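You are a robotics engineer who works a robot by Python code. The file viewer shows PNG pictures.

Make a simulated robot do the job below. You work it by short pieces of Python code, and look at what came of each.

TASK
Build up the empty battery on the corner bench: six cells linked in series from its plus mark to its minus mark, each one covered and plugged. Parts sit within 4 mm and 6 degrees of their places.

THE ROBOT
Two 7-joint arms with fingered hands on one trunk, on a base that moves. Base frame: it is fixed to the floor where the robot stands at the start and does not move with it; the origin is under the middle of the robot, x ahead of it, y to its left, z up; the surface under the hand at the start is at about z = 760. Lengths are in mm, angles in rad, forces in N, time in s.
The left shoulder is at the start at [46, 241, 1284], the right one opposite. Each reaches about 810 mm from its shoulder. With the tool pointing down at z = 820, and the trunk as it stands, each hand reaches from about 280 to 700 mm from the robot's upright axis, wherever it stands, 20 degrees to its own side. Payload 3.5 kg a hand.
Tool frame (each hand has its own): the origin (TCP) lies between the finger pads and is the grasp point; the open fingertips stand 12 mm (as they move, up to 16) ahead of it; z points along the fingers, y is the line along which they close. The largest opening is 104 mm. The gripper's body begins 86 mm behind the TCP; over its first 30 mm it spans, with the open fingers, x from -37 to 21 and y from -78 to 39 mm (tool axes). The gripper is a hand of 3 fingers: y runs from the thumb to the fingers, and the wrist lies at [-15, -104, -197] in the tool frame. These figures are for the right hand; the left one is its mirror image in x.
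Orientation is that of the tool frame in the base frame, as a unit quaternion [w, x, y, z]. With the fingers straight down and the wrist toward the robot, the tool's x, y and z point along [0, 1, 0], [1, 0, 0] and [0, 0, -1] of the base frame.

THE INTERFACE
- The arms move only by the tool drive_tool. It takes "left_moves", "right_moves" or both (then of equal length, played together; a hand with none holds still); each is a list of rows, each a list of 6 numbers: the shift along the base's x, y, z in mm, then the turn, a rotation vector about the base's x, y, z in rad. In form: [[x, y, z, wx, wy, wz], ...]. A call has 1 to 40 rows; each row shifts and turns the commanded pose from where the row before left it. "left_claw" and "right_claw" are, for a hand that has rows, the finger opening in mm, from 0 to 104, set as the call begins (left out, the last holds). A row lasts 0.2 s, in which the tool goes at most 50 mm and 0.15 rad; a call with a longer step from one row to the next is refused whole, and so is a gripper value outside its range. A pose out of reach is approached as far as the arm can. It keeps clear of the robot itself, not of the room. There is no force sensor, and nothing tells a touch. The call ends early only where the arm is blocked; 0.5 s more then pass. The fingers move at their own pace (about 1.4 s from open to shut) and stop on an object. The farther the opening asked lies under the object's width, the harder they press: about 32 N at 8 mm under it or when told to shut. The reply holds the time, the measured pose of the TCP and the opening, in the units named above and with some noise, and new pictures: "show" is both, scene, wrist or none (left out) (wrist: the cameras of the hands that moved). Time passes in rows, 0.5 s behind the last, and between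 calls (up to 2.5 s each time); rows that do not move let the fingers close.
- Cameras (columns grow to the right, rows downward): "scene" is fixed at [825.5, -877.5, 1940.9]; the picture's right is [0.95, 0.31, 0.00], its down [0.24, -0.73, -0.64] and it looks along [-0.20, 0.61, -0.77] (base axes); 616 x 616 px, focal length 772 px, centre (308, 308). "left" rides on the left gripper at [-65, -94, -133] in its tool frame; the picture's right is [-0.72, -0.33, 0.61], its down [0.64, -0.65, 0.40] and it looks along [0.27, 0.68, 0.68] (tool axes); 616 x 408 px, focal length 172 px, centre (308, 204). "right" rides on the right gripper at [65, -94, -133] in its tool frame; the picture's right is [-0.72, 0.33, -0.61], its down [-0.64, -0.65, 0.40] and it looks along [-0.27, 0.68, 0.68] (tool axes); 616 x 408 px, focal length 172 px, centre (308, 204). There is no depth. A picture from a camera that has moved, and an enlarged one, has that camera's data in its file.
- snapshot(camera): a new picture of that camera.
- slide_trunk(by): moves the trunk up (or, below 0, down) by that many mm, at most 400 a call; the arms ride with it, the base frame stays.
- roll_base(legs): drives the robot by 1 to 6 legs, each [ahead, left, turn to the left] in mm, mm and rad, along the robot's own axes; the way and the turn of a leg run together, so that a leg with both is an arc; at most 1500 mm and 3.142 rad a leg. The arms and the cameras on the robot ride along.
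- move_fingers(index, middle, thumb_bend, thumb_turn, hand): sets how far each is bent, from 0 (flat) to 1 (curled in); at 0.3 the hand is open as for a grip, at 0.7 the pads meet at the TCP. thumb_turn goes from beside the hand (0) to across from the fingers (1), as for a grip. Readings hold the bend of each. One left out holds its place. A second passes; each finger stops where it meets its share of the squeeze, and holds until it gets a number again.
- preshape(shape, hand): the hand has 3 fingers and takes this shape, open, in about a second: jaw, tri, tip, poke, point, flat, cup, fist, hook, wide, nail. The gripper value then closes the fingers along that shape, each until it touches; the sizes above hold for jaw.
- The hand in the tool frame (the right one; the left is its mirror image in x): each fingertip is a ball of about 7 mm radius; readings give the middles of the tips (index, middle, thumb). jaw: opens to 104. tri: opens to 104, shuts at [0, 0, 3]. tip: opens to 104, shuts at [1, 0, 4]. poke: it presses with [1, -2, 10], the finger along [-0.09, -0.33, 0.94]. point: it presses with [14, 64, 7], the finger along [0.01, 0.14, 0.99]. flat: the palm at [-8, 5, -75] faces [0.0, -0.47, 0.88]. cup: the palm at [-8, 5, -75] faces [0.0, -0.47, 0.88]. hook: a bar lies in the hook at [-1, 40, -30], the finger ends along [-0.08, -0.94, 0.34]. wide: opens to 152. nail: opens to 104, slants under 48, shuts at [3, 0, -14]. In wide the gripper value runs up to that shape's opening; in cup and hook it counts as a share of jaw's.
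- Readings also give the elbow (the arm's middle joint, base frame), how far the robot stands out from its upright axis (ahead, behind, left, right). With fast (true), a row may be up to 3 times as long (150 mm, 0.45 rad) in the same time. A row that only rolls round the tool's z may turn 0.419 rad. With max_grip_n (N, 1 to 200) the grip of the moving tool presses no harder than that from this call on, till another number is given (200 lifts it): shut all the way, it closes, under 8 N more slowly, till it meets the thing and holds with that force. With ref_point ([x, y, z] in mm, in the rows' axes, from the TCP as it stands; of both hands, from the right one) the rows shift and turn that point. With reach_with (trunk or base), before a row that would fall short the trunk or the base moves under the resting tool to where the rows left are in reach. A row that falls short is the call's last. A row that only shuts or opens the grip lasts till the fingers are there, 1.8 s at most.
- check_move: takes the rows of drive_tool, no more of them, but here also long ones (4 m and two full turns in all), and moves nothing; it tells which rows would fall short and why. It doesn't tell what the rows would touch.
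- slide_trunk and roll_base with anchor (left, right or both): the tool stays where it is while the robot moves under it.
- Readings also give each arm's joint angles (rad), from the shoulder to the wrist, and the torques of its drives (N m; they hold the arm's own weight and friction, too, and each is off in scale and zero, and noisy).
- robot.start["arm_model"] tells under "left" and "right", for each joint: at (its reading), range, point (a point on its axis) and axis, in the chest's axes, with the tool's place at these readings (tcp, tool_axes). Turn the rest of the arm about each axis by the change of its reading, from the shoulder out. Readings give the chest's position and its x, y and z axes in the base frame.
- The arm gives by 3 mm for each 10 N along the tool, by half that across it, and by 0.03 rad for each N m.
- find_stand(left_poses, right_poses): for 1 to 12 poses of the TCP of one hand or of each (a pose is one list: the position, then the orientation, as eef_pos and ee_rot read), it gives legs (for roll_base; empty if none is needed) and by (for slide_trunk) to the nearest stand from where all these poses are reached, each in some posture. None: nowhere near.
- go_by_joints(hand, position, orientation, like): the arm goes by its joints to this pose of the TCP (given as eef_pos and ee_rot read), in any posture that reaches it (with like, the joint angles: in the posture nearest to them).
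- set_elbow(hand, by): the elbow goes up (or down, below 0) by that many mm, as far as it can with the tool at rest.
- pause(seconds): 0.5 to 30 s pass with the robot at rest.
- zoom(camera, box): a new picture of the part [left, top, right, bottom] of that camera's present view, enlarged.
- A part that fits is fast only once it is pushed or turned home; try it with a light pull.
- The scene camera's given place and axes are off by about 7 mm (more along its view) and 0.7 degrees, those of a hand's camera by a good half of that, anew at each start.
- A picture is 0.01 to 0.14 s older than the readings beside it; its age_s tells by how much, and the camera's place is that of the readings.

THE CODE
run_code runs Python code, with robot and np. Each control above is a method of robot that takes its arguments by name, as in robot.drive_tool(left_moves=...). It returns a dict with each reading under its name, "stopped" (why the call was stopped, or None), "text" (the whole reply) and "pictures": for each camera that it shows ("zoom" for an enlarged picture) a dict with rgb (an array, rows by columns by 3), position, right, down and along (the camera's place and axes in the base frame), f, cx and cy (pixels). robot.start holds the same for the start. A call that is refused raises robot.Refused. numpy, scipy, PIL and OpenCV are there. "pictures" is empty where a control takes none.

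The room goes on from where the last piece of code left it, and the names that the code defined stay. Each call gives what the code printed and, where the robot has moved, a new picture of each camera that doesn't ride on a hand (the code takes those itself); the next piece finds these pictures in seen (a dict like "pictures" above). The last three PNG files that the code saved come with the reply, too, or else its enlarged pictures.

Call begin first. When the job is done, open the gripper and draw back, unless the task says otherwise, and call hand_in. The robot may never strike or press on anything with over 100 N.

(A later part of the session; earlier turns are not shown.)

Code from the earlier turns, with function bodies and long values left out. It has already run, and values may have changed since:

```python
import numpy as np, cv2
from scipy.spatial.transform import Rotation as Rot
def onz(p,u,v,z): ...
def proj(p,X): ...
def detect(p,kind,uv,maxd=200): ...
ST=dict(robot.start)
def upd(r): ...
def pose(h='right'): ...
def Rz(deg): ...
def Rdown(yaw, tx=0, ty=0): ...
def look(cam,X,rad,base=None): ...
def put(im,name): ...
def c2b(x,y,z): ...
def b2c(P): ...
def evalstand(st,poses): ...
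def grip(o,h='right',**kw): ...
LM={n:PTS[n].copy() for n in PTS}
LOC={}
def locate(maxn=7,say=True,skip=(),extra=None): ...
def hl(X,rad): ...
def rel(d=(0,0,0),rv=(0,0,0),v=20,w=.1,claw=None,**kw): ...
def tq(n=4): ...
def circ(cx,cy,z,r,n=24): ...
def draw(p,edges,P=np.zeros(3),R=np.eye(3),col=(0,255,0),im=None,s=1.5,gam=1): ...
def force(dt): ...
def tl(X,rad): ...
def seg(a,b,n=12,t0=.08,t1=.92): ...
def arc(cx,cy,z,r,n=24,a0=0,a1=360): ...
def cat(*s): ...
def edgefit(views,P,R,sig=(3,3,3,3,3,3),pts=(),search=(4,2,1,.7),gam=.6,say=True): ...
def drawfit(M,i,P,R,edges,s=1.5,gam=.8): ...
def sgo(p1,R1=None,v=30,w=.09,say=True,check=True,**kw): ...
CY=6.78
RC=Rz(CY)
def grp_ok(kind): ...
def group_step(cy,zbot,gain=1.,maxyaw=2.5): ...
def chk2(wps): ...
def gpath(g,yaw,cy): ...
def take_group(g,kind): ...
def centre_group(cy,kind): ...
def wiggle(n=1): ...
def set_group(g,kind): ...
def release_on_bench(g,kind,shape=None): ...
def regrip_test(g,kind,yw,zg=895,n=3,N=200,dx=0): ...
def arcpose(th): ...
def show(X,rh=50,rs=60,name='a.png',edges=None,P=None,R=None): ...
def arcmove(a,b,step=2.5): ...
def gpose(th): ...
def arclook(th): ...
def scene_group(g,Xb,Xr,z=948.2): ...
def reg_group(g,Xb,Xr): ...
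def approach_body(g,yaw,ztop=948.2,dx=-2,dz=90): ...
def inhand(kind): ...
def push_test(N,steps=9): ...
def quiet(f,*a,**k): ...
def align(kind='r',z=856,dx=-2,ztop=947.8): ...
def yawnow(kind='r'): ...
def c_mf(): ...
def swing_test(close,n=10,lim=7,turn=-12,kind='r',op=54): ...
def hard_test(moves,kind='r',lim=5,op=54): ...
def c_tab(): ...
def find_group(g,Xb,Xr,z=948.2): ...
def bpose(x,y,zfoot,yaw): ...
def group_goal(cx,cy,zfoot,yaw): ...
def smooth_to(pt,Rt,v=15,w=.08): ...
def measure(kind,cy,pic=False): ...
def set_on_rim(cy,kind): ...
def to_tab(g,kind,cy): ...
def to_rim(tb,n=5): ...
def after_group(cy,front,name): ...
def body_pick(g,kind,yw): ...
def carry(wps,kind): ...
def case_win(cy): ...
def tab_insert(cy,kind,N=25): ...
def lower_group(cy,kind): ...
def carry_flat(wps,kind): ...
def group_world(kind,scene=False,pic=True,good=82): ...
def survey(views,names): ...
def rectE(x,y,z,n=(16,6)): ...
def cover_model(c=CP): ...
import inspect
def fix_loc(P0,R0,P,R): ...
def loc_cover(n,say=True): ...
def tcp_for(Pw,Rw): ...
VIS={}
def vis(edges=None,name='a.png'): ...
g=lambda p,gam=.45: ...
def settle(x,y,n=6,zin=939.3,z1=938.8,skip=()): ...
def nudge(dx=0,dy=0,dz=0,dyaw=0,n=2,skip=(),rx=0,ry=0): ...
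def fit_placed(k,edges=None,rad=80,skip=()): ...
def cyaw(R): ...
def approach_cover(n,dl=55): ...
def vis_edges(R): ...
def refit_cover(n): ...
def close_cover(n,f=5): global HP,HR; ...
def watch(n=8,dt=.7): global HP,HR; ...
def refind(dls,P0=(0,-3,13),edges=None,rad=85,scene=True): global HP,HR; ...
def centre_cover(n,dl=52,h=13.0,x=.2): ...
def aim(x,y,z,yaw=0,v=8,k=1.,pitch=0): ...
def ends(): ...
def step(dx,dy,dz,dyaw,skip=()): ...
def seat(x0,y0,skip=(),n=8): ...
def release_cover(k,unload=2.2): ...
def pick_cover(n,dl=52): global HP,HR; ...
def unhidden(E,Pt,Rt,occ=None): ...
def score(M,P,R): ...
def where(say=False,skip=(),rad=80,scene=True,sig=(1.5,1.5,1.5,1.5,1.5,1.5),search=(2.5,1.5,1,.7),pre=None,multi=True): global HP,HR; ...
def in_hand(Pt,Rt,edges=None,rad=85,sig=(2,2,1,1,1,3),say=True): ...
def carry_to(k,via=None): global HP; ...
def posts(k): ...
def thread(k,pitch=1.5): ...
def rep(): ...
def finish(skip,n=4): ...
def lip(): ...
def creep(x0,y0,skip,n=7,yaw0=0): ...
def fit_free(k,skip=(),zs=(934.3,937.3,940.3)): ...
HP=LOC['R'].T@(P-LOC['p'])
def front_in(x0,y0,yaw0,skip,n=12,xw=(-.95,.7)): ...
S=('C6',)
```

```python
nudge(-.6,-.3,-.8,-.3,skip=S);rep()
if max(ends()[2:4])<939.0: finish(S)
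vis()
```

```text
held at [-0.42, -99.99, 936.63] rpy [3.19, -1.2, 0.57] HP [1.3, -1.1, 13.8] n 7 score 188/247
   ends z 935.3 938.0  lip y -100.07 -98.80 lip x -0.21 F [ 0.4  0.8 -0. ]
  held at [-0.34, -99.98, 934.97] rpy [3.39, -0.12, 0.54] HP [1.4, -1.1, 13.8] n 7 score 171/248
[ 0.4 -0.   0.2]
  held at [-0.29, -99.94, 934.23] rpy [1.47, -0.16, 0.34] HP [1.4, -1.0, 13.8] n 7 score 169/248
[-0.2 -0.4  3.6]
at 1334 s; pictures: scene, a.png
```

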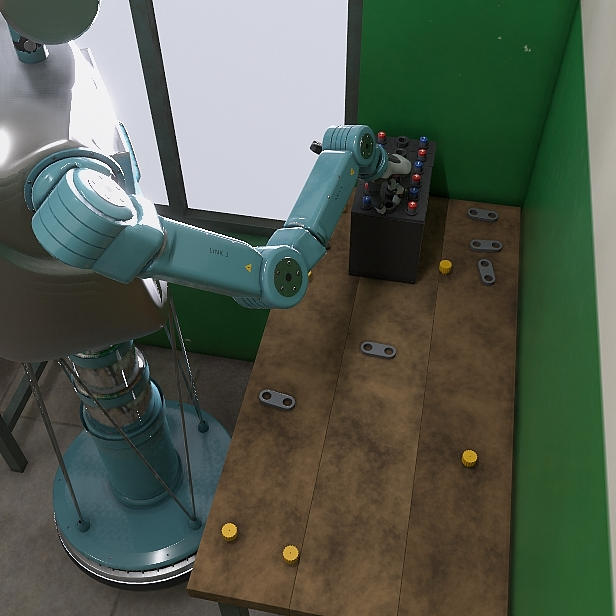

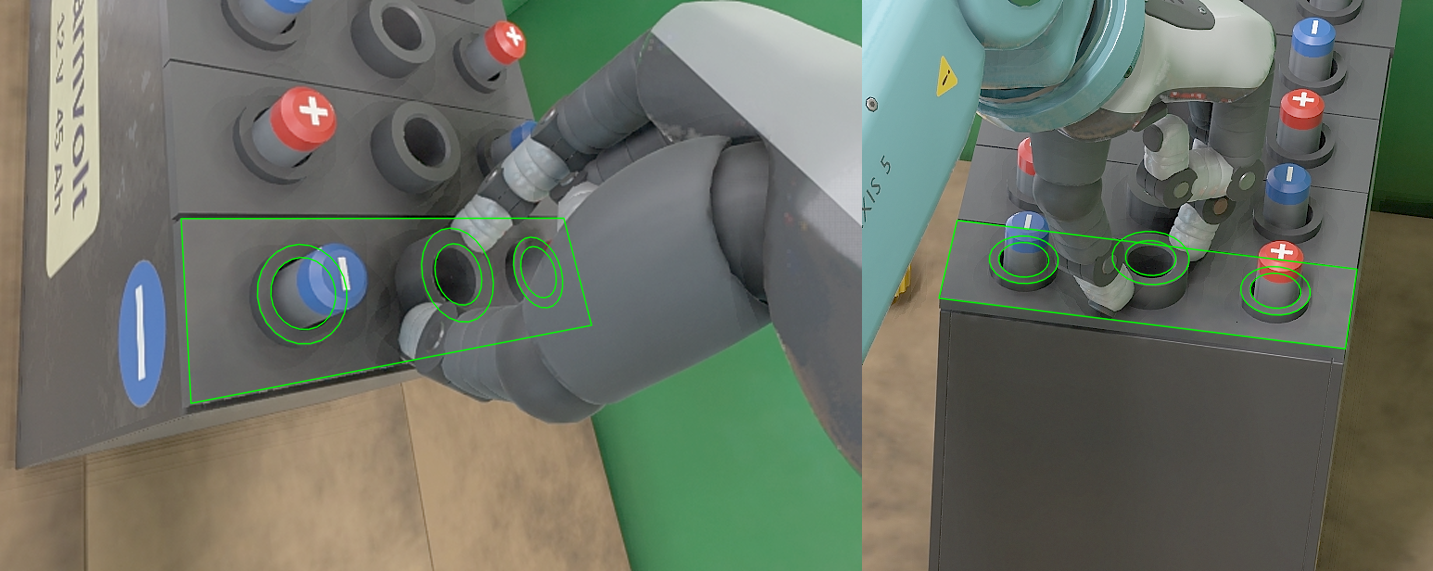

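```python
release_cover(6,2);locate()
for k in (5,4,3,2,1): fit_placed(k)
pz,ps=show(c2b(0,0,935),150,150)
```

```text
open 29.7 [[-0.6, 21.2, 3.8], [-8.7, -1.7, -57.6], [0.5, -23.5, 3.3]] [0.59, 1.0, 0.58, 1.0]
at [  -0.1 -124.9 1004.7] err [-0.2  0.1 -0.3] open 33.2 elbow [-122. -470. 1099.]
fit x [0.28, -0.43, -0.1, -0.62, -0.07, -0.13] inliers 241/328 med 0.12
6 at [-0.0, -100.37, 934.13] rpy [0.85, -0.23, 0.21]
loc [  -1.5 -126.1 1006.2] vs reading [-1.2 -1.4  1.5] marks C6b:0.2 C5r:0.2 C4b:0.4 C6r:0.1 C3r:0.1 C5b:0.0 C4r:0.4
fit x [0.05, 0.1, -0.14, 0.27, -0.07, 0.08] inliers 239/328 med 0.13
5 at [-0.65, -59.73, 934.1] rpy [0.33, -0.24, 0.18]
fit x [0.16, 0.47, -0.38, -0.08, -0.24, 0.18] inliers 203/328 med 0.11
4 at [-0.63, -19.74, 933.96] rpy [0.26, -0.21, 0.03]
fit x [0.1, 0.36, -0.48, -0.23, -0.27, -0.0] inliers 203/328 med 0.12
3 at [-0.64, 20.31, 933.86] rpy [0.21, -0.32, -0.2]
fit x [0.11, 0.42, -0.45, -0.1, -0.27, -0.19] inliers 188/328 med 0.12
2 at [0.76, 60.55, 933.91] rpy [0.19, -0.27, -0.15]
fit x [0.0, 0.49, -0.46, -0.01, -0.15, -0.1] inliers 186/328 med 0.12
1 at [0.58, 100.92, 933.93] rpy [0.53, -0.1, 0.33]
at 1339 s; pictures: scene, a.png
```

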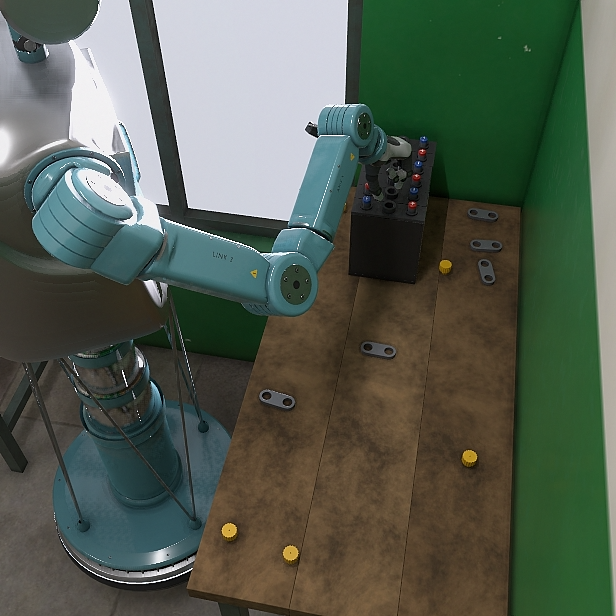

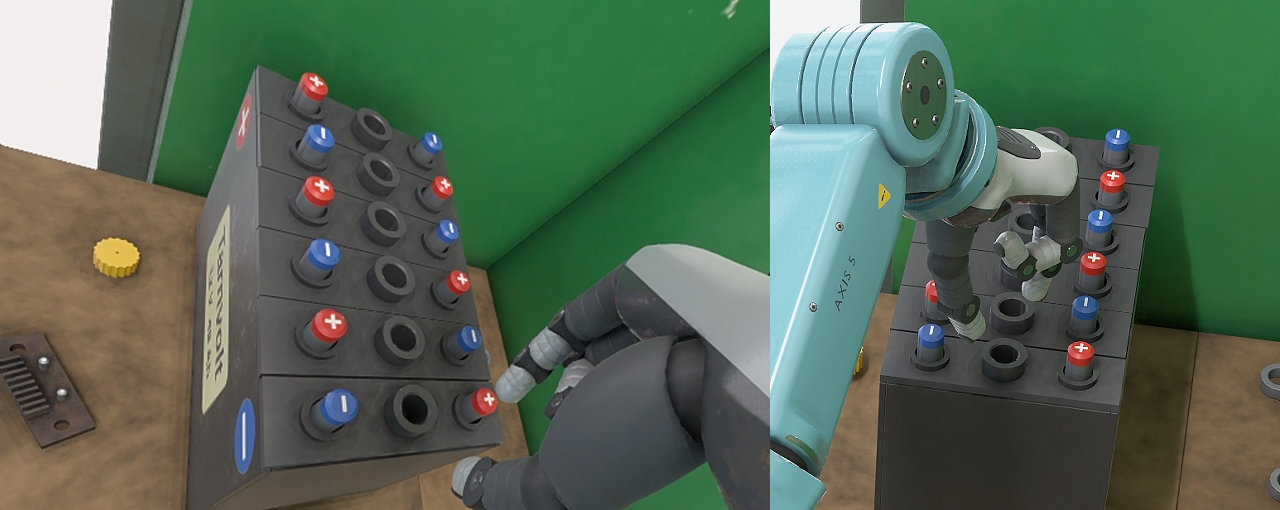

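```python
locate(maxn=12)
NEW={}
for n in [n for n in LM if n[0]=='C']:
    X=LM[n];p=hl(X,30);uv=detect(p,n[-1],proj(p,X),60)
    if uv is not None:
        Y=onz(p,*uv,X[2]);NEW[n]=Y;print(n,b2c(X)[:2].round(2),(RC.T@(Y-X))[:2].round(2))
sgo(c2b(30,-290,960),Rdown(CY+52),v=40)
sgo(c2b(40,-290,840),Rdown(CY+70),v=30)
locate()
pz=hl(c2b(20,-307,764),42);ps=look('scene',c2b(20,-307,764),42)
put(cv2.resize(pz['rgb'],None,fx=2,fy=2),'a.png');put(ps['rgb'],'b.png')
print(ST['right_joint angles'])
```

```text
loc [  -1.5 -126.2 1006.3] vs reading [-1.2 -1.5  1.6] marks C6b:0.1 C5r:0.1 C4b:0.4 C6r:0.0 C3r:0.2 C5b:0.1 C4r:0.5 C2b:0.3 C3b:0.2 C1r:0.3 C2r:0.2 PCy:0.3
C2b [-41.5  59.1] [-0.3 -0.3]
C2r [44.4 59. ] [-0.2  0. ]
C1r [-42.8 100.4] [-0.2 -0.5]
C1b [ 43.2 100.5] [-0.3 -0.2]
C3r [-45.2  19.2] [0.2 0.1]
C3b [40.7 20. ] [0.3 0.2]
C4b [-45.1 -20.8] [ 0.4 -0. ]
C4r [ 40.8 -19.4] [ 0.6 -0.2]
C6b [ -42.9 -100.6] [-0.2 -0.1]
C6r [ 43.  -99.2] [-0. -0.]
C5r [-44.9 -61. ] [-0.   0.1]
C5b [ 41.  -59.4] [ 0.1 -0. ]
at [  30.2 -291.   961.7] err [ 0.3 -1.   1.7] open 33.2 elbow [-124. -628. 1075.]
at [  38.9 -287.7  838.7] err [-1.4  2.1 -1.3] open 33.2 elbow [-136. -624. 1064.]
loc [  39.5 -290.3  841.2] vs reading [ 0.9 -2.5  2.5] marks C6r:0.1 PCy:0.0 C5b:0.2 C4r:0.1 PBy:1.1 C2r:3.7 PAy:0.4
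[0.518, 0.538, -0.656, 1.457, 0.808, -0.918, -0.208]
at 1343 s; pictures: scene, a.png, b.png
```

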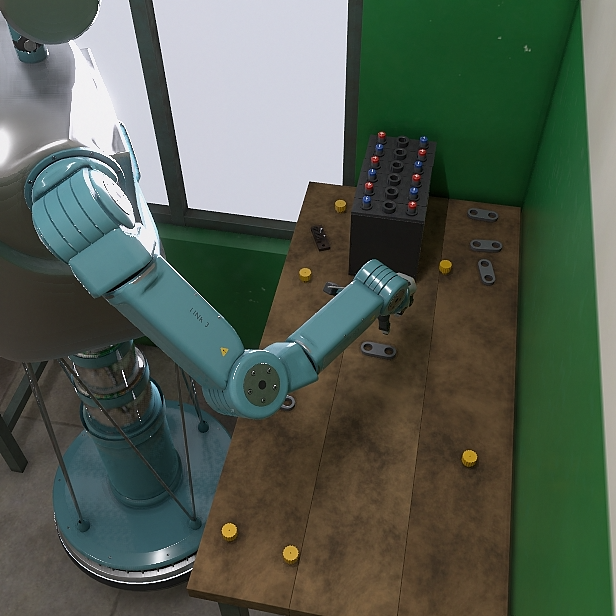

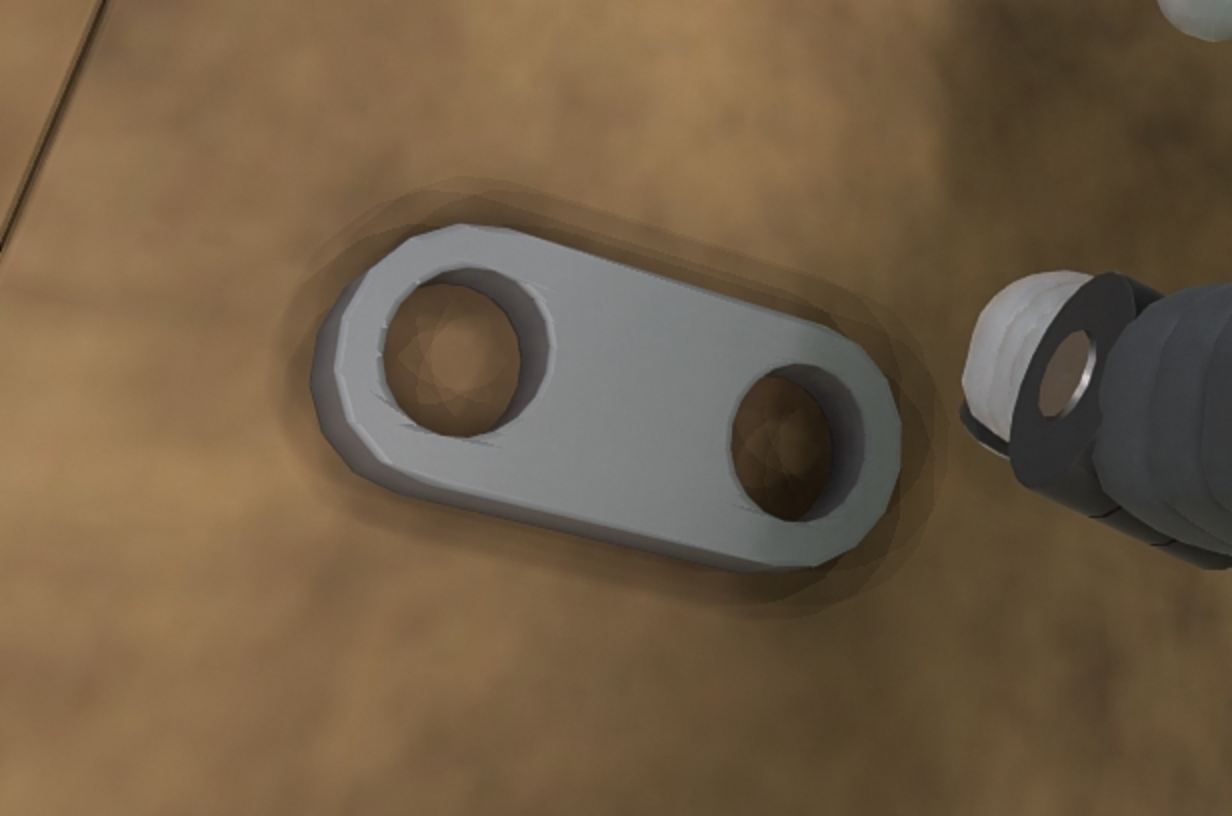

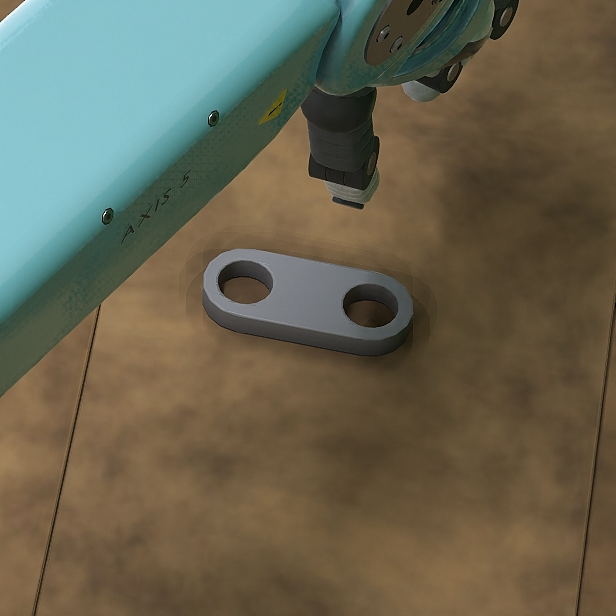

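```python
for n in ('C4b','C4r'): LM[n]=LM[n]+RC@[.5,-.1,0]
for n in ('C3r','C3b'): LM[n]=LM[n]+RC@[.15,.1,0]
def link_edges(r=13,rh=8.6,z=0):
    return cat(seg((-20,r,z),(20,r,z),12,.05,.95),seg((20,-r,z),(-20,-r,z),12,.05,.95),arc(20,0,z,r,14,-90,90),arc(-20,0,z,r,14,90,270),arc(20,0,z,rh,24),arc(-20,0,z,rh,24))
P0=c2b(20,-307,768.5)
for r_,rh in [(13,8.6),(12.7,8.6),(13,8.3),(13,8.9),(12.5,8.9)]:
    E=link_edges(r_,rh);P,R,x,M=edgefit([(pz,E),(ps,E)],P0,RC,sig=(4,4,3,.1,.1,4),search=(4,2,1,.7),say=False);print(r_,rh,score(M,P,R),b2c(P),cyaw(R)-CY)
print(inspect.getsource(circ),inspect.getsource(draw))
```

```text
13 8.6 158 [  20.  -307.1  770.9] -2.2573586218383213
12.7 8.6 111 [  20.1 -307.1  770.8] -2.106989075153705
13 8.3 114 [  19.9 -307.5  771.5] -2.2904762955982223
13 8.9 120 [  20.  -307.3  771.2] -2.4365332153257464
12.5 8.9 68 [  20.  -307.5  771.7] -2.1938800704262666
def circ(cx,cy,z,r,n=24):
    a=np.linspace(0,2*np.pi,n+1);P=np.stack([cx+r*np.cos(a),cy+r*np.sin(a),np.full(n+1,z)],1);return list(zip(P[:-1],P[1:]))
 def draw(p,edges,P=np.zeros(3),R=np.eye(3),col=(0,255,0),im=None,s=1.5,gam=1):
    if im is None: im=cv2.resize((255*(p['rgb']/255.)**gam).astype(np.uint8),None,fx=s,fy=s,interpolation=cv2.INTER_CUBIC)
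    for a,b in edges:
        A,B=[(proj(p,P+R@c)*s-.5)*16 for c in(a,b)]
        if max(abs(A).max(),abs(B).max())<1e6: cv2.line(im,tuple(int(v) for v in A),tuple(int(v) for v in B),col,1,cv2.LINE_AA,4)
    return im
at 1343 s; pictures: none, as the robot has not moved
```

```python
LE=link_edges(13,8.6)
P,R,x,M=edgefit([(pz,LE),(ps,LE)],P0,RC,sig=(4,4,3,.1,.1,4),search=(4,2,1,.7))
def stadium(r,z):
    a=np.radians(np.linspace(-90,90,9));A=np.stack([20+r*np.cos(a),r*np.sin(a),np.full(9,z)],1);B=A*[-1,-1,1];Q=np.vstack([A,B,A[:1]]);return list(zip(Q[:-1],Q[1:]))
LD=stadium(13,0)+circ(20,0,0,8.6)+circ(-20,0,0,8.6)
LNK={4:(P,R)}
im=draw(pz,LD,P,R,s=2,gam=.7);im=draw(pz,stadium(13,-8),P,R,col=(255,0,0),im=im,s=2);im=draw(pz,stadium(13,-10),P,R,col=(255,255,0),im=im,s=2);put(im,'a.png')
im=draw(ps,LD,P,R,s=4,gam=.7);im=draw(ps,stadium(13,-8),P,R,col=(255,0,0),im=im,s=4);im=draw(ps,stadium(13,-10),P,R,col=(255,255,0),im=im,s=4);put(im[900:1500,700:1750],'b.png')
```

```text
fit x [0.03, -0.14, 2.38, 0.04, 0.0, -2.26] inliers 168/200 med 0.17
at 1343 s; pictures: a.png, b.png
```

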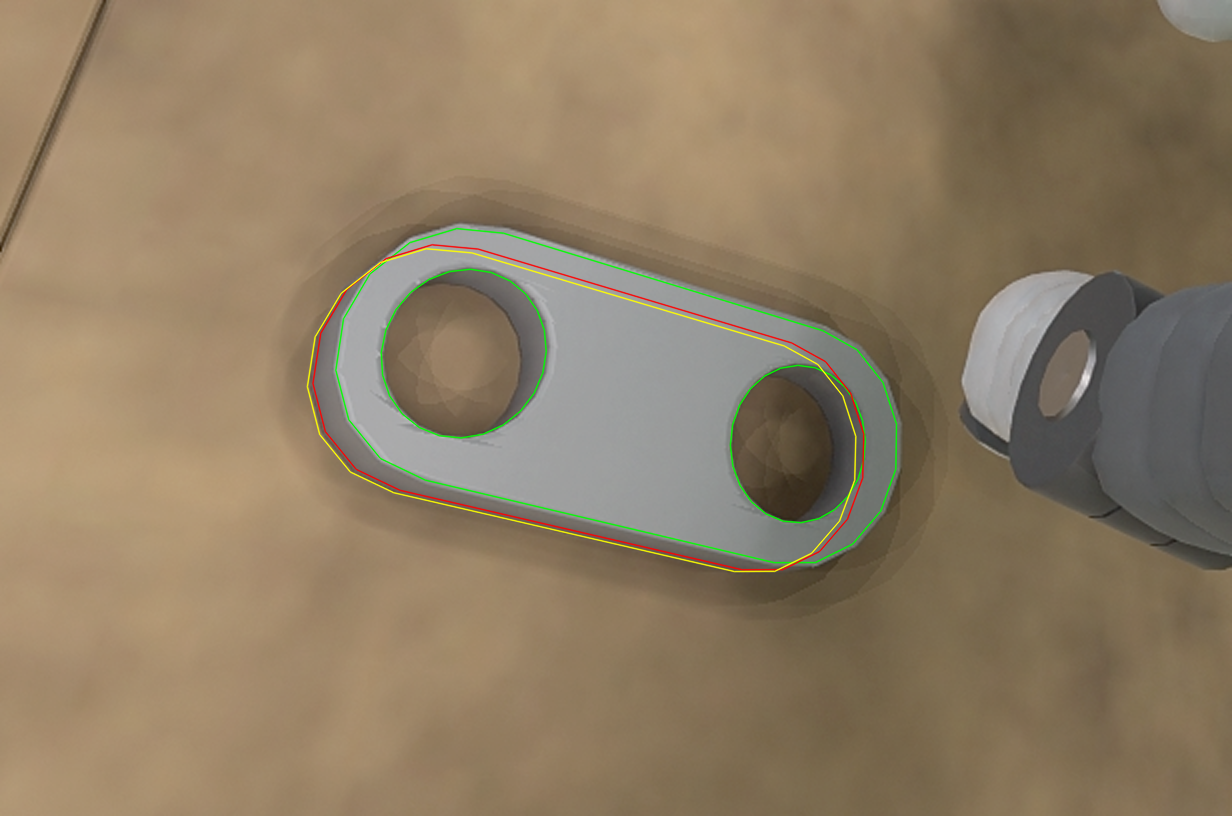

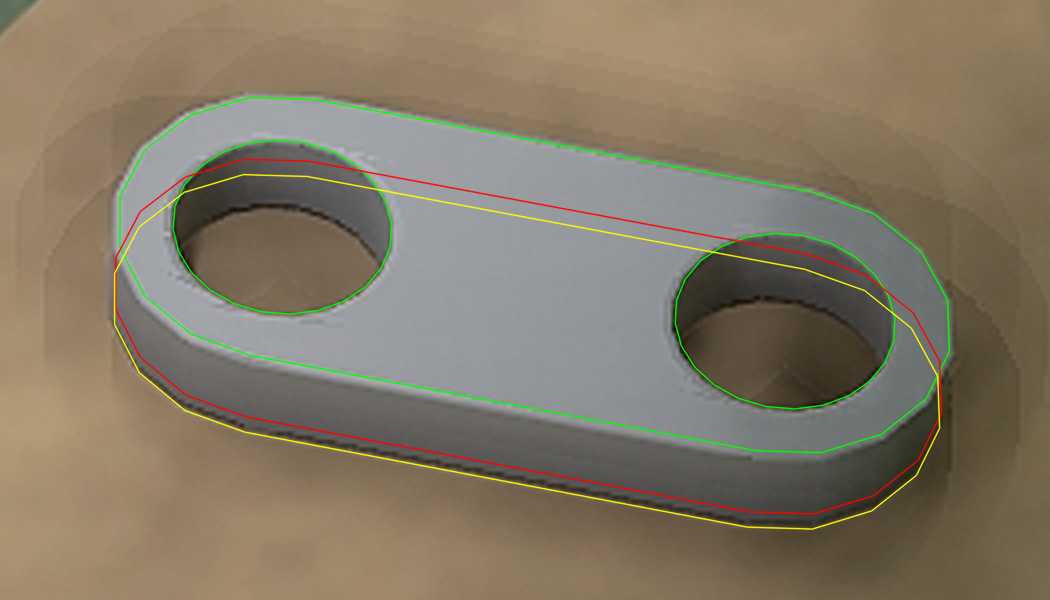

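```python
LZ=770.5
for k,(x,y,a) in {1:(190,108,0),2:(204,16,5),3:(208,-60,105),5:(-141,-453,-9)}.items():
    P0=c2b(x,y,LZ);p=look('scene',P0,42);best=None
    for dx in (-3,0,3):
      for dy in (-4,0,4):
        P,R,xx,M=edgefit([(p,LE)],P0+[dx,dy,0],RC@Rz(a),sig=(4,4,.1,.1,.1,5),search=(4,2,1,.7),say=False);s=score(M,P,R)
        if best is None or s>best[0]: best=(s,P,R)
    s,P,R=best;LNK[k]=(P,Rz(cyaw(R)));print(k,s,b2c(P),round(cyaw(R)-CY,1))
P,R=LNK[4];P[2]=LZ;LNK[4]=(P,Rz(cyaw(R)))
def link_place(a,b):
    A,B=LM[a],LM[b];d=A-B;return (A+B)/2,Rz(np.degrees(np.arctan2(d[1],d[0])))
LP={12:link_place('C1b','C2r'),23:link_place('C2b','C3r'),34:link_place('C3b','C4r'),45:link_place('C4b','C5r'),56:link_place('C5b','C6r')}
for k,(P,R) in LP.items(): print(k,b2c(P),round(cyaw(R)-CY,1))
poses=[('L4',LNK[4][0],Rdown(cyaw(LNK[4][1])+90,0,15)),('L5',LNK[5][0],Rdown(cyaw(LNK[5][1])+90)),('L2',LNK[2][0],Rdown(CY+95)),('L3',LNK[3][0],Rdown(CY+105)),('L1',LNK[1][0],Rdown(CY+90,-15))]+[(k,P+[0,0,25],Rdown(cyaw(R)-90,0,15 if k==12 else 0)) for k,(P,R) in LP.items()]
for st in [(-490,-266,33,1298),(-470,-266,55,1200)]:
    print(st);evalstand(st,poses)
```

```text
1 83 [190.9 104.3 770.5] -2.9
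2 85 [203.2  10.1 770.5] 6.0
3 80 [208.1 -65.9 770.5] 104.2
5 45 [-141.4 -451.2  770.5] -12.6
12 [ 43.8  79.7 955.8] 91.8
23 [-43.3  39.2 955.8] 84.8
34 [ 41.1   0.3 955.8] 90.6
45 [-44.8 -40.9 955.8] 89.6
56 [ 42.  -79.3 955.8] 92.8
(-490, -266, 33, 1298)
   L4 ok [ 0.36  0.63 -0.37  1.08  1.46 -1.16 -1.16] [-148. -533. 1065.]
   L5 ok [-0.6   1.26 -0.48  1.89  1.03 -0.04 -0.41] [-204. -705. 1199.]
   L2 BAD 195 [ 0.98  0.02 -0.7   0.33  1.14 -0.89 -1.24] [-116. -296. 1127.]
   L3 BAD 165 [ 0.98  0.14 -0.58  0.36  1.17 -1.08 -1.52] [ -95. -327. 1130.]
   L1 BAD 258 [ 0.89 -0.1  -0.68  0.33  1.44 -0.7  -1.39] [-152. -274. 1110.]
   12 ok [ 1.05 -0.11 -0.88  0.98  0.08 -1.35  1.43] [-135. -258. 1145.]
   23 ok [ 1.   -0.19 -1.    1.14  0.01 -1.83  1.52] [-161. -243. 1135.]
   34 ok [ 0.97 -0.03 -0.83  1.19 -0.01 -1.68  1.25] [-130. -282. 1124.]
   45 ok [ 0.62 -0.13 -0.68  1.63 -0.39 -1.9   1.08] [-206. -300. 1055.]
   56 ok [ 0.73  0.11 -0.63  1.6  -0.12 -1.78  1.04] [-143. -345. 1071.]
(-470, -266, 55, 1200)
   L4 ok [-0.47  0.59  0.6   1.78  1.42 -1.36 -0.91] [-158. -557.  980.]
   L5 ok [-0.93 -0.23  1.02  2.2  -1.77  1.33  1.68] [-423. -541. 1024.]
   L2 BAD 16 [ 1.16  0.41 -0.34  0.09  1.21 -1.01 -1.43] [  -6. -215. 1093.]
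   L3 ok [ 1.07  0.55 -0.29  0.2   1.26 -1.2  -1.62] [  11. -261. 1079.]
   L1 BAD 51 [ 1.15  0.28 -0.28  0.03  1.47 -0.82 -1.58] [ -29. -189. 1084.]
   12 ok [ 0.79  0.12 -0.32  1.72 -0.21 -1.9   1.14] [-100. -202.  990.]
   23 BAD 2 [ 0.68 -0.4  -0.15  1.77 -1.01 -2.01  0.73] [-243. -149.  988.]
   34 ok [ 0.7  -0.21  0.    1.85 -0.78 -1.96  0.53] [-184. -169.  977.]
   45 ok [ 0.49 -0.4  -0.12  2.15 -1.06 -2.01  0.42] [-266. -183.  958.]
   56 ok [ 0.58 -0.22  0.14  2.16 -0.8  -1.98  0.25] [-202. -192.  954.]
at 1343 s; pictures: 6291_zoom.png, 6292_zoom.png, 6293_zoom.png
```

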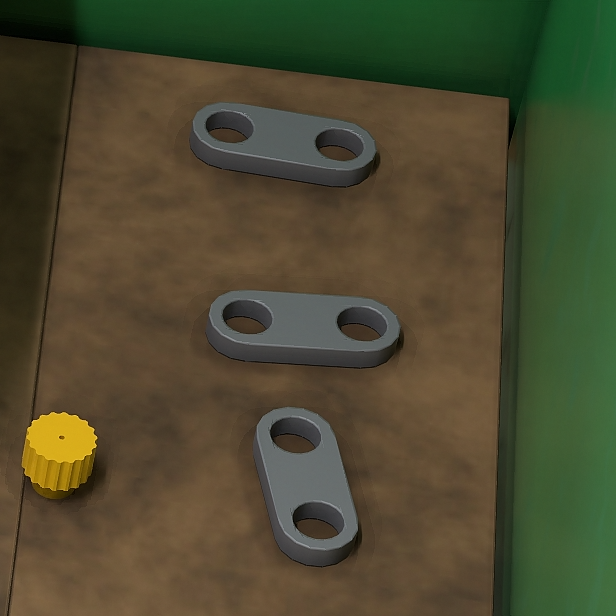

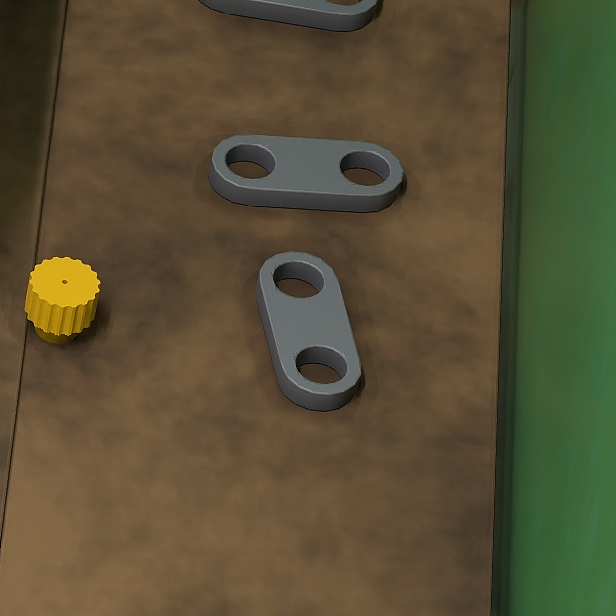

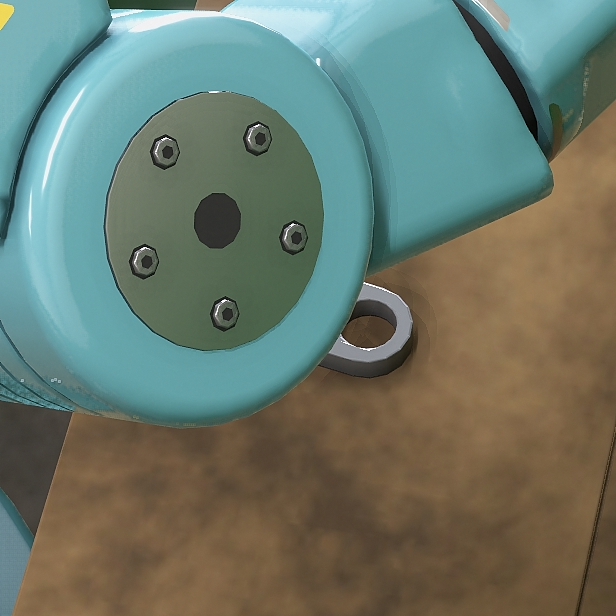

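```python
grip(38)
sgo(c2b(0,-350,900),Rdown(CY+70),v=35)
def find_link(k,scene=True):
    locate(say=False);P0,R0=LNK[k];views=[(hl(P0,48),LE)]+([(look('scene',P0,42),LE)] if scene else []);best=None
    for dx,dy,a in [(0,0,0),(3,0,0),(-3,0,0),(0,3,0),(0,-3,0),(0,0,5),(0,0,-5)]:
        P,R,xx,M=edgefit(views,P0+[dx,dy,0],R0@Rz(a),sig=(4,4,.3,.1,.1,5),search=(4,2,1,.7),say=False);s=score(M,P,R)
        if best is None or s>best[0]: best=(s,P,R,M)
    s,P,R,M=best;VIS.update(M=M,P=P,R=R);P=P.copy();P[2]=LZ;LNK[k]=(P,Rz(cyaw(R)));print('link',k,'score',s,b2c(P),round(cyaw(R)-CY,1))
def loc_link(k,say=True):
    P0,R0=LNK[k];locate(say=False)
    ph=hl(P0,48);E=unhidden(LE,LOC['R'].T@(P0-LOC['p']),LOC['R'].T@R0)
    P,R,x,M=edgefit([(ph,E)],P0,R0,sig=(2,2,1.0,.1,.1,1),search=(3,2,1,.7),say=False)
    VIS.update(M=M,P=P,R=R);s=score(M,P,R)
    R0=Rz(cyaw(R));LNK[k]=(P0,R0);fix_loc(P0,R0,P,R)
    if say: print('link in tool',(LOC['R'].T@(P0-LOC['p'])).round(2),'TCP above top %.1f'%(LOC['p'][2]-P0[2]),'x',x[:3].round(1),'score',s,len(E[0]))
P,R=LNK[5];Rg=Rdown(cyaw(R)+92)
chk2([(P+[0,0,100],Rg),(P,Rg)])
sgo(P+[0,0,100],Rg,v=35);print(ST['right_joint angles'])
sgo(P+[0,0,50],Rg,v=25)
find_link(5,scene=False);vis(LD)
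```

```text
open 37.7 [[-0.8, 26.2, 4.2], [-9.0, -4.2, -46.6], [-0.1, -26.0, 3.5]] [0.55, 0.93, 0.56, 1.0]
at [  -1.3 -351.1  900.1] err [-1.1 -1.2  0.1] open 37.9 elbow [-142. -707. 1088.]
3 every row is in reach
at [-139.4 -451.9  871.5] err [ 2.1 -0.5  1. ] open 37.9 elbow [-201. -818. 1151.]
[-0.276, 1.119, -0.443, 2.29, 0.651, -0.693, 0.068]
at [-142.5 -450.2  819.6] err [-1.2  0.8 -0.9] open 37.9 elbow [-216. -804. 1122.]
link 5 score 56 [-141.9 -451.4  770.5] -8.0
at 1348 s; pictures: scene, a.png
```

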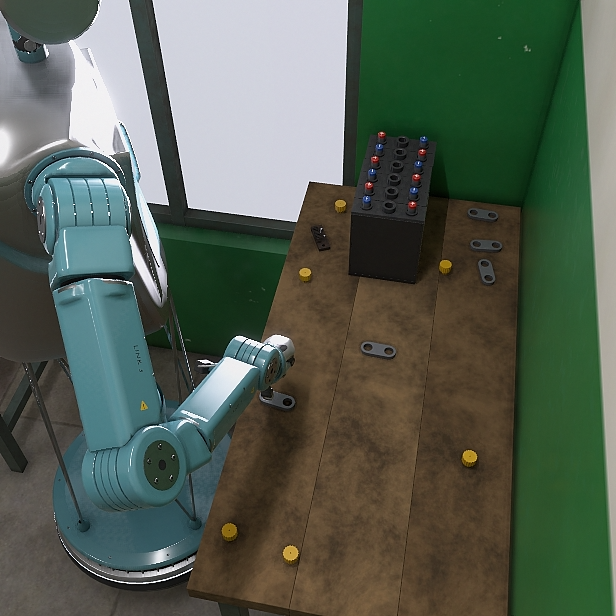

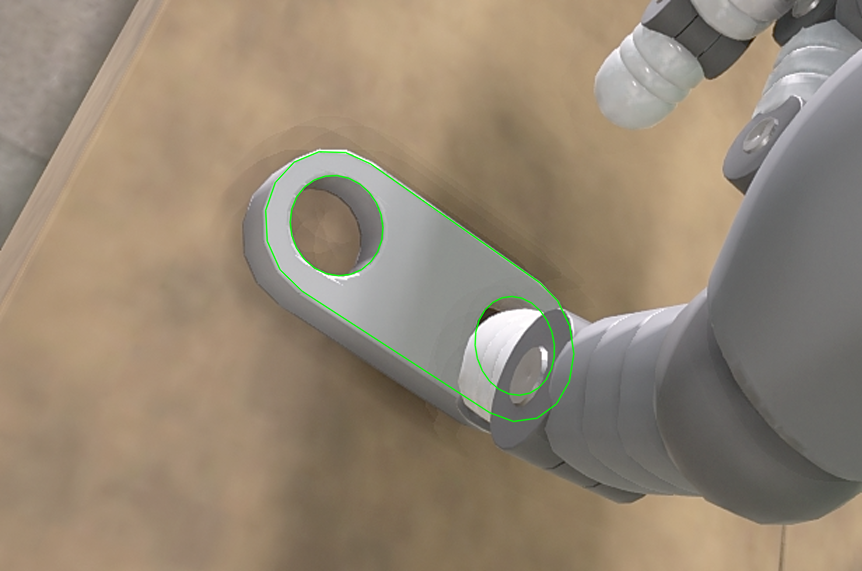

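```python
P,R=LNK[5];Rg=Rdown(cyaw(R)+90)
loc_link(5);smooth_to(P+[0,0,18],Rg,v=12);loc_link(5)
P,R=LNK[5];Rg=Rdown(cyaw(R)+90)
smooth_to(P+[0,0,6],Rg,v=5);loc_link(5)
t0=tq(2)
for i in range(6):
    d=P-LOC['p'];rel((d[0]*.7,d[1]*.7,-1.3),v=1);loc_link(5);f=force(tq(1)-t0);print('   F',f)
    if f[2]>2: break
vis(LD)
```

```text
link in tool [-0.1 -1.7 49.5] TCP above top 49.5 x [-0.2 -0.7  0.5] score 46 69
link in tool [ 0.7 -0.2 17.2] TCP above top 17.2 x [-0.6 -1.6  0.6] score 50 58
link in tool [0.2 0.1 6.7] TCP above top 6.7 x [-0.7 -2.  -0. ] score 42 54
link in tool [-0.   0.4  5.7] TCP above top 5.7 x [-0.8 -1.   0.1] score 43 51
   F [ 0.1 -0.7  0.8]
link in tool [-0.1 -0.1  3.3] TCP above top 3.3 x [-0.8 -0.3 -0.1] score 43 49
   F [-0.3 -1.1  1.9]
link in tool [-0.1  0.1  2.6] TCP above top 2.6 x [-0.9 -1.  -0. ] score 43 50
   F [ 0.1 -1.3  2.1]
at 1355 s; pictures: scene, a.png
```

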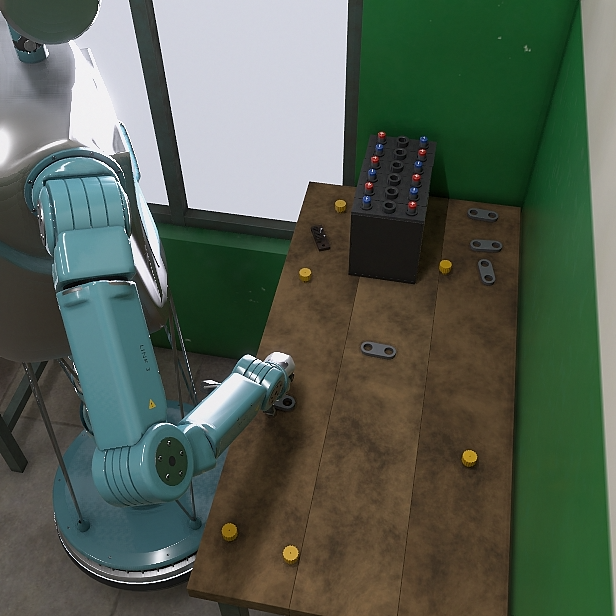

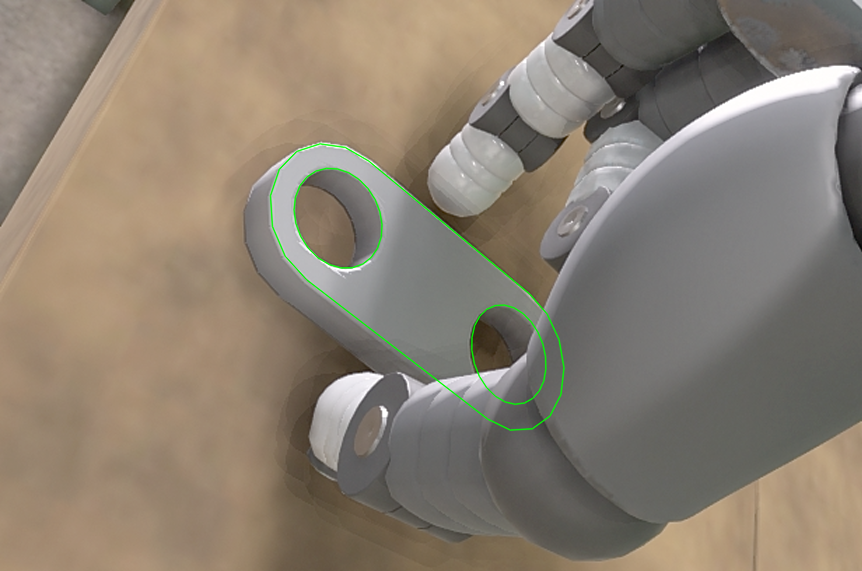

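```python
for i in range(4):
    d=P-LOC['p'];rel((d[0]*.7,d[1]*.7,-1.3),v=1);loc_link(5);f=force(tq(1)-t0);print('   F',f,ST['right_fingertips'])
    if f[2]>4: break
vis(LD)
```

```text
link in tool [-0.6 -0.1  2.4] TCP above top 2.4 x [-0.6 -0.9  0.1] score 41 50
   F [-0.1  0.4  2.3] [[-0.8, 26.2, 4.2], [-9.0, -4.2, -46.6], [-0.1, -26.0, 3.5]]
link in tool [-0.9 -0.2  2.5] TCP above top 2.6 x [-0.8 -1.3 -0.1] score 39 47
   F [-1.4 -1.7  9.4] [[-0.2, 25.9, 4.0], [-9.0, -4.2, -46.6], [0.0, -26.1, 3.7]]
at 1358 s; pictures: scene, a.png
```

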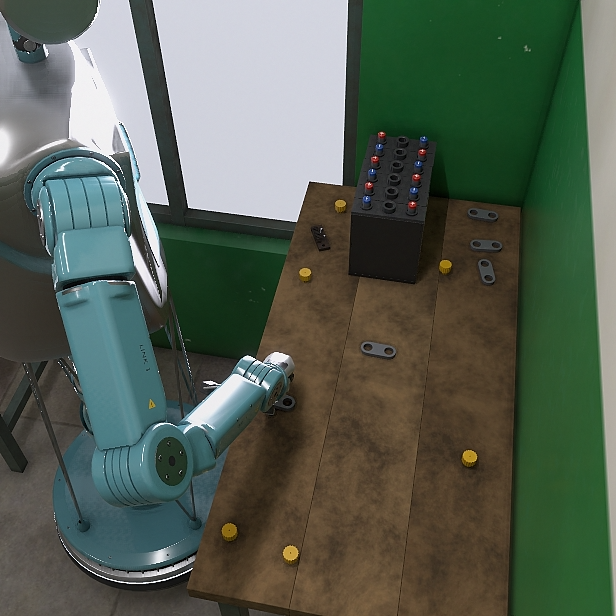

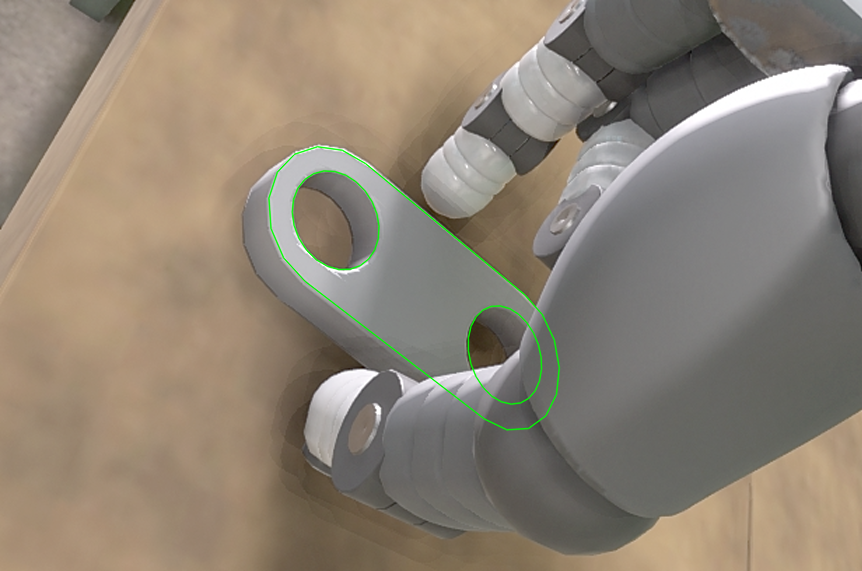

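```python
d=P-LOC['p'];rel((d[0],d[1],3.0),v=1);loc_link(5);print(force(tq(1)-t0))
HE=LE
P,R=LNK[5];HP=LOC['R'].T@(P-LOC['p']);HR=LOC['R'].T@R
def watch_link(n=4,dt=.7,ty=0):
    global HP,HR
    for i in range(n):
        HP,HR,M=in_hand(HP,HR,say=False,edges=LE,rad=48,sig=(2,2,1.5,2,2,3));print(HP.round(2),Rot.from_matrix(Rdown(90,0,ty)@HR).as_euler('xyz',degrees=True).round(1),score(M,HP,HR),ST['right_opening'],ST['right_fingertips'][0],ST['right_fingertips'][2])
        if i<n-1: upd(robot.pause(seconds=dt))
    put(drawfit(M,0,HP,HR,LD,s=1.4,gam=.6),'a.png')
for o in (32,28,24): grip(o,max_grip_n=7)
grip(0);watch_link(2,.5);print(force(tq(1)-t0))
rel((0,0,12),v=4);watch_link(6,.8)
```

```text
link in tool [0.6 1.4 2.8] TCP above top 2.8 x [-0.9 -2.  -0.3] score 40 53
[-0.1 -0.9  1.7]
open 31.6 [[0.3, 23.0, 4.5], [-9.3, -3.4, -47.6], [0.1, -23.3, 3.3]] [0.57, 0.94, 0.58, 1.0]
open 29.3 [[1.2, 20.6, 4.2], [-9.6, -4.7, -47.3], [-0.2, -21.7, 3.1]] [0.59, 0.93, 0.59, 1.0]
open 28.5 [[1.1, 18.3, 3.4], [-8.6, -3.8, -54.1], [0.1, -18.3, 1.8]] [0.61, 0.98, 0.59, 1.0]
open 28.5 [[1.1, 18.3, 3.4], [-9.6, -3.1, -57.9], [0.1, -18.3, 1.8]] [0.61, 1.0, 0.59, 1.0]
[ 0.8 -0.6  3.1] [ 2.2 -0.2  0.5] 50 28.5 [1.1, 18.3, 3.4] [0.1, -18.3, 1.8]
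[ 0.9 -0.7  3.1] [3.  0.  0.5] 45 28.5 [1.1, 18.3, 3.4] [0.1, -18.3, 1.8]
[ 0.2 -0.6  0.5]
[ 0.5 -0.6  3.5] [1.9 0.4 5.9] 18 13.8 [-0.4, 16.0, 4.8] [0.4, -13.9, 3.3]
[ 1.1 -0.3  3.4] [2.  0.6 8.2] 24 0.2 [2.4, 4.3, 4.4] [0.1, -6.1, 3.5]
[ 2.  -0.1  5. ] [ 0.7  3.1 12.5] 17 0.2 [2.4, 4.3, 4.4] [0.1, -6.1, 3.5]
[ 2.8 -0.6  4.9] [ 0.   1.5 12.9] 20 0.2 [2.4, 4.3, 4.4] [0.1, -6.1, 3.5]
[ 3.  -0.7  4.7] [ 0.1 -0.1 13.6] 26 0.2 [2.4, 4.3, 4.4] [0.1, -6.1, 3.5]
[ 3.6 -0.1  4. ] [ 0.1 -1.1 15.8] 19 0.2 [2.4, 4.3, 4.4] [0.1, -6.1, 3.5]
at 1369 s; pictures: scene, a.png
```

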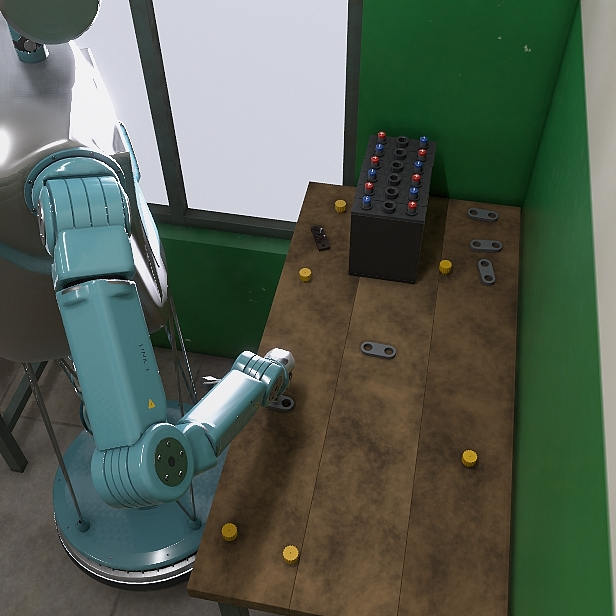

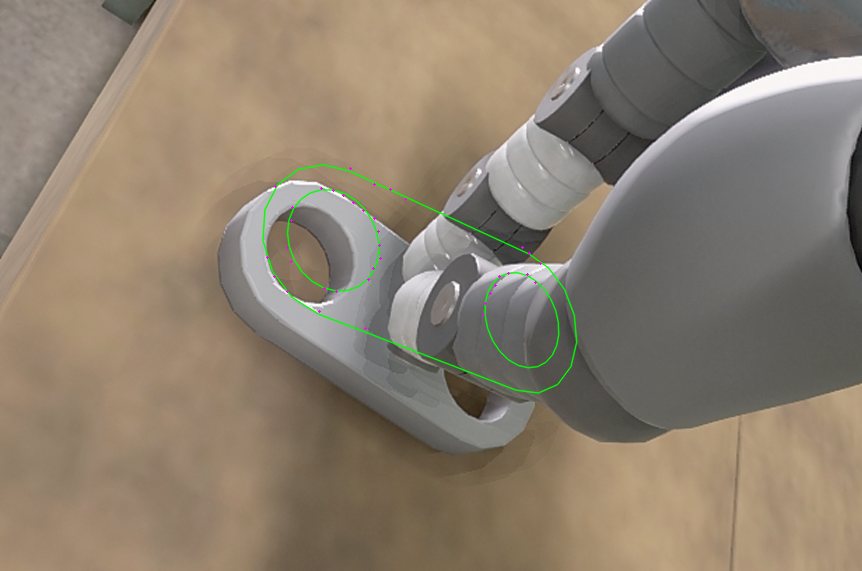

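```python
rel((0,0,30),v=8)
r=upd(robot.preshape(shape='nail',hand='right'));print(r['right_opening'],r['right_fingertips'],r['right_bend'])
for o in (46,37,30,26,37):
    grip(o,max_grip_n=7);upd(robot.pause(seconds=.5));print('   ',ST['right_opening'],ST['right_fingertips'])
find_link(5,scene=False)
a=tl([0,0,-5],55);b=look('scene',pose()[0],55)
put(np.hstack([cv2.resize(a['rgb'],None,fx=616/408,fy=616/408)[:616],b['rgb']]),'a.png')
print(ST['text'][:1500])
```

```text
98.2 [[0.2, 56.7, 3.4], [-8.5, -4.1, -50.1], [0.8, -55.5, 2.8]] [0.31, 0.95, 0.2, 1.0]
open 44.4 [[1.2, 30.0, -14.0], [-8.6, -3.5, -47.7], [1.1, -30.9, -14.2]] [0.61, 0.93, 0.4, 1.0]
    44.8 [[1.2, 30.0, -14.0], [-8.6, -3.5, -47.7], [1.1, -30.9, -14.2]]
open 37.1 [[0.6, 26.4, -14.3], [-8.6, -3.5, -47.7], [0.3, -24.9, -14.9]] [0.66, 0.93, 0.46, 1.0]
    37.1 [[0.6, 26.4, -14.3], [-8.6, -3.5, -47.7], [0.3, -24.9, -14.9]]
open 30.2 [[1.6, 22.7, -14.4], [-8.6, -3.5, -47.7], [0.1, -23.1, -14.9]] [0.71, 0.93, 0.5, 1.0]
    30.2 [[1.6, 22.7, -14.4], [-8.6, -3.5, -47.7], [0.1, -23.1, -14.9]]
open 26.2 [[1.9, 20.1, -13.5], [-8.6, -3.5, -47.7], [2.5, -20.8, -14.8]] [0.71, 0.93, 0.5, 1.0]
    24.7 [[1.9, 20.1, -13.5], [-8.6, -3.5, -47.7], [2.5, -20.8, -14.8]]
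open 36.2 [[1.0, 25.8, -13.0], [-8.6, -3.5, -47.7], [0.7, -26.9, -15.2]] [0.66, 0.93, 0.45, 1.0]
    36.5 [[1.0, 25.8, -13.0], [-8.6, -3.5, -47.7], [2.0, -26.6, -15.3]]
link 5 score 57 [-144.3 -455.9  770.5] -4.6
taken
at 1380 s; pictures: scene, a.png
```

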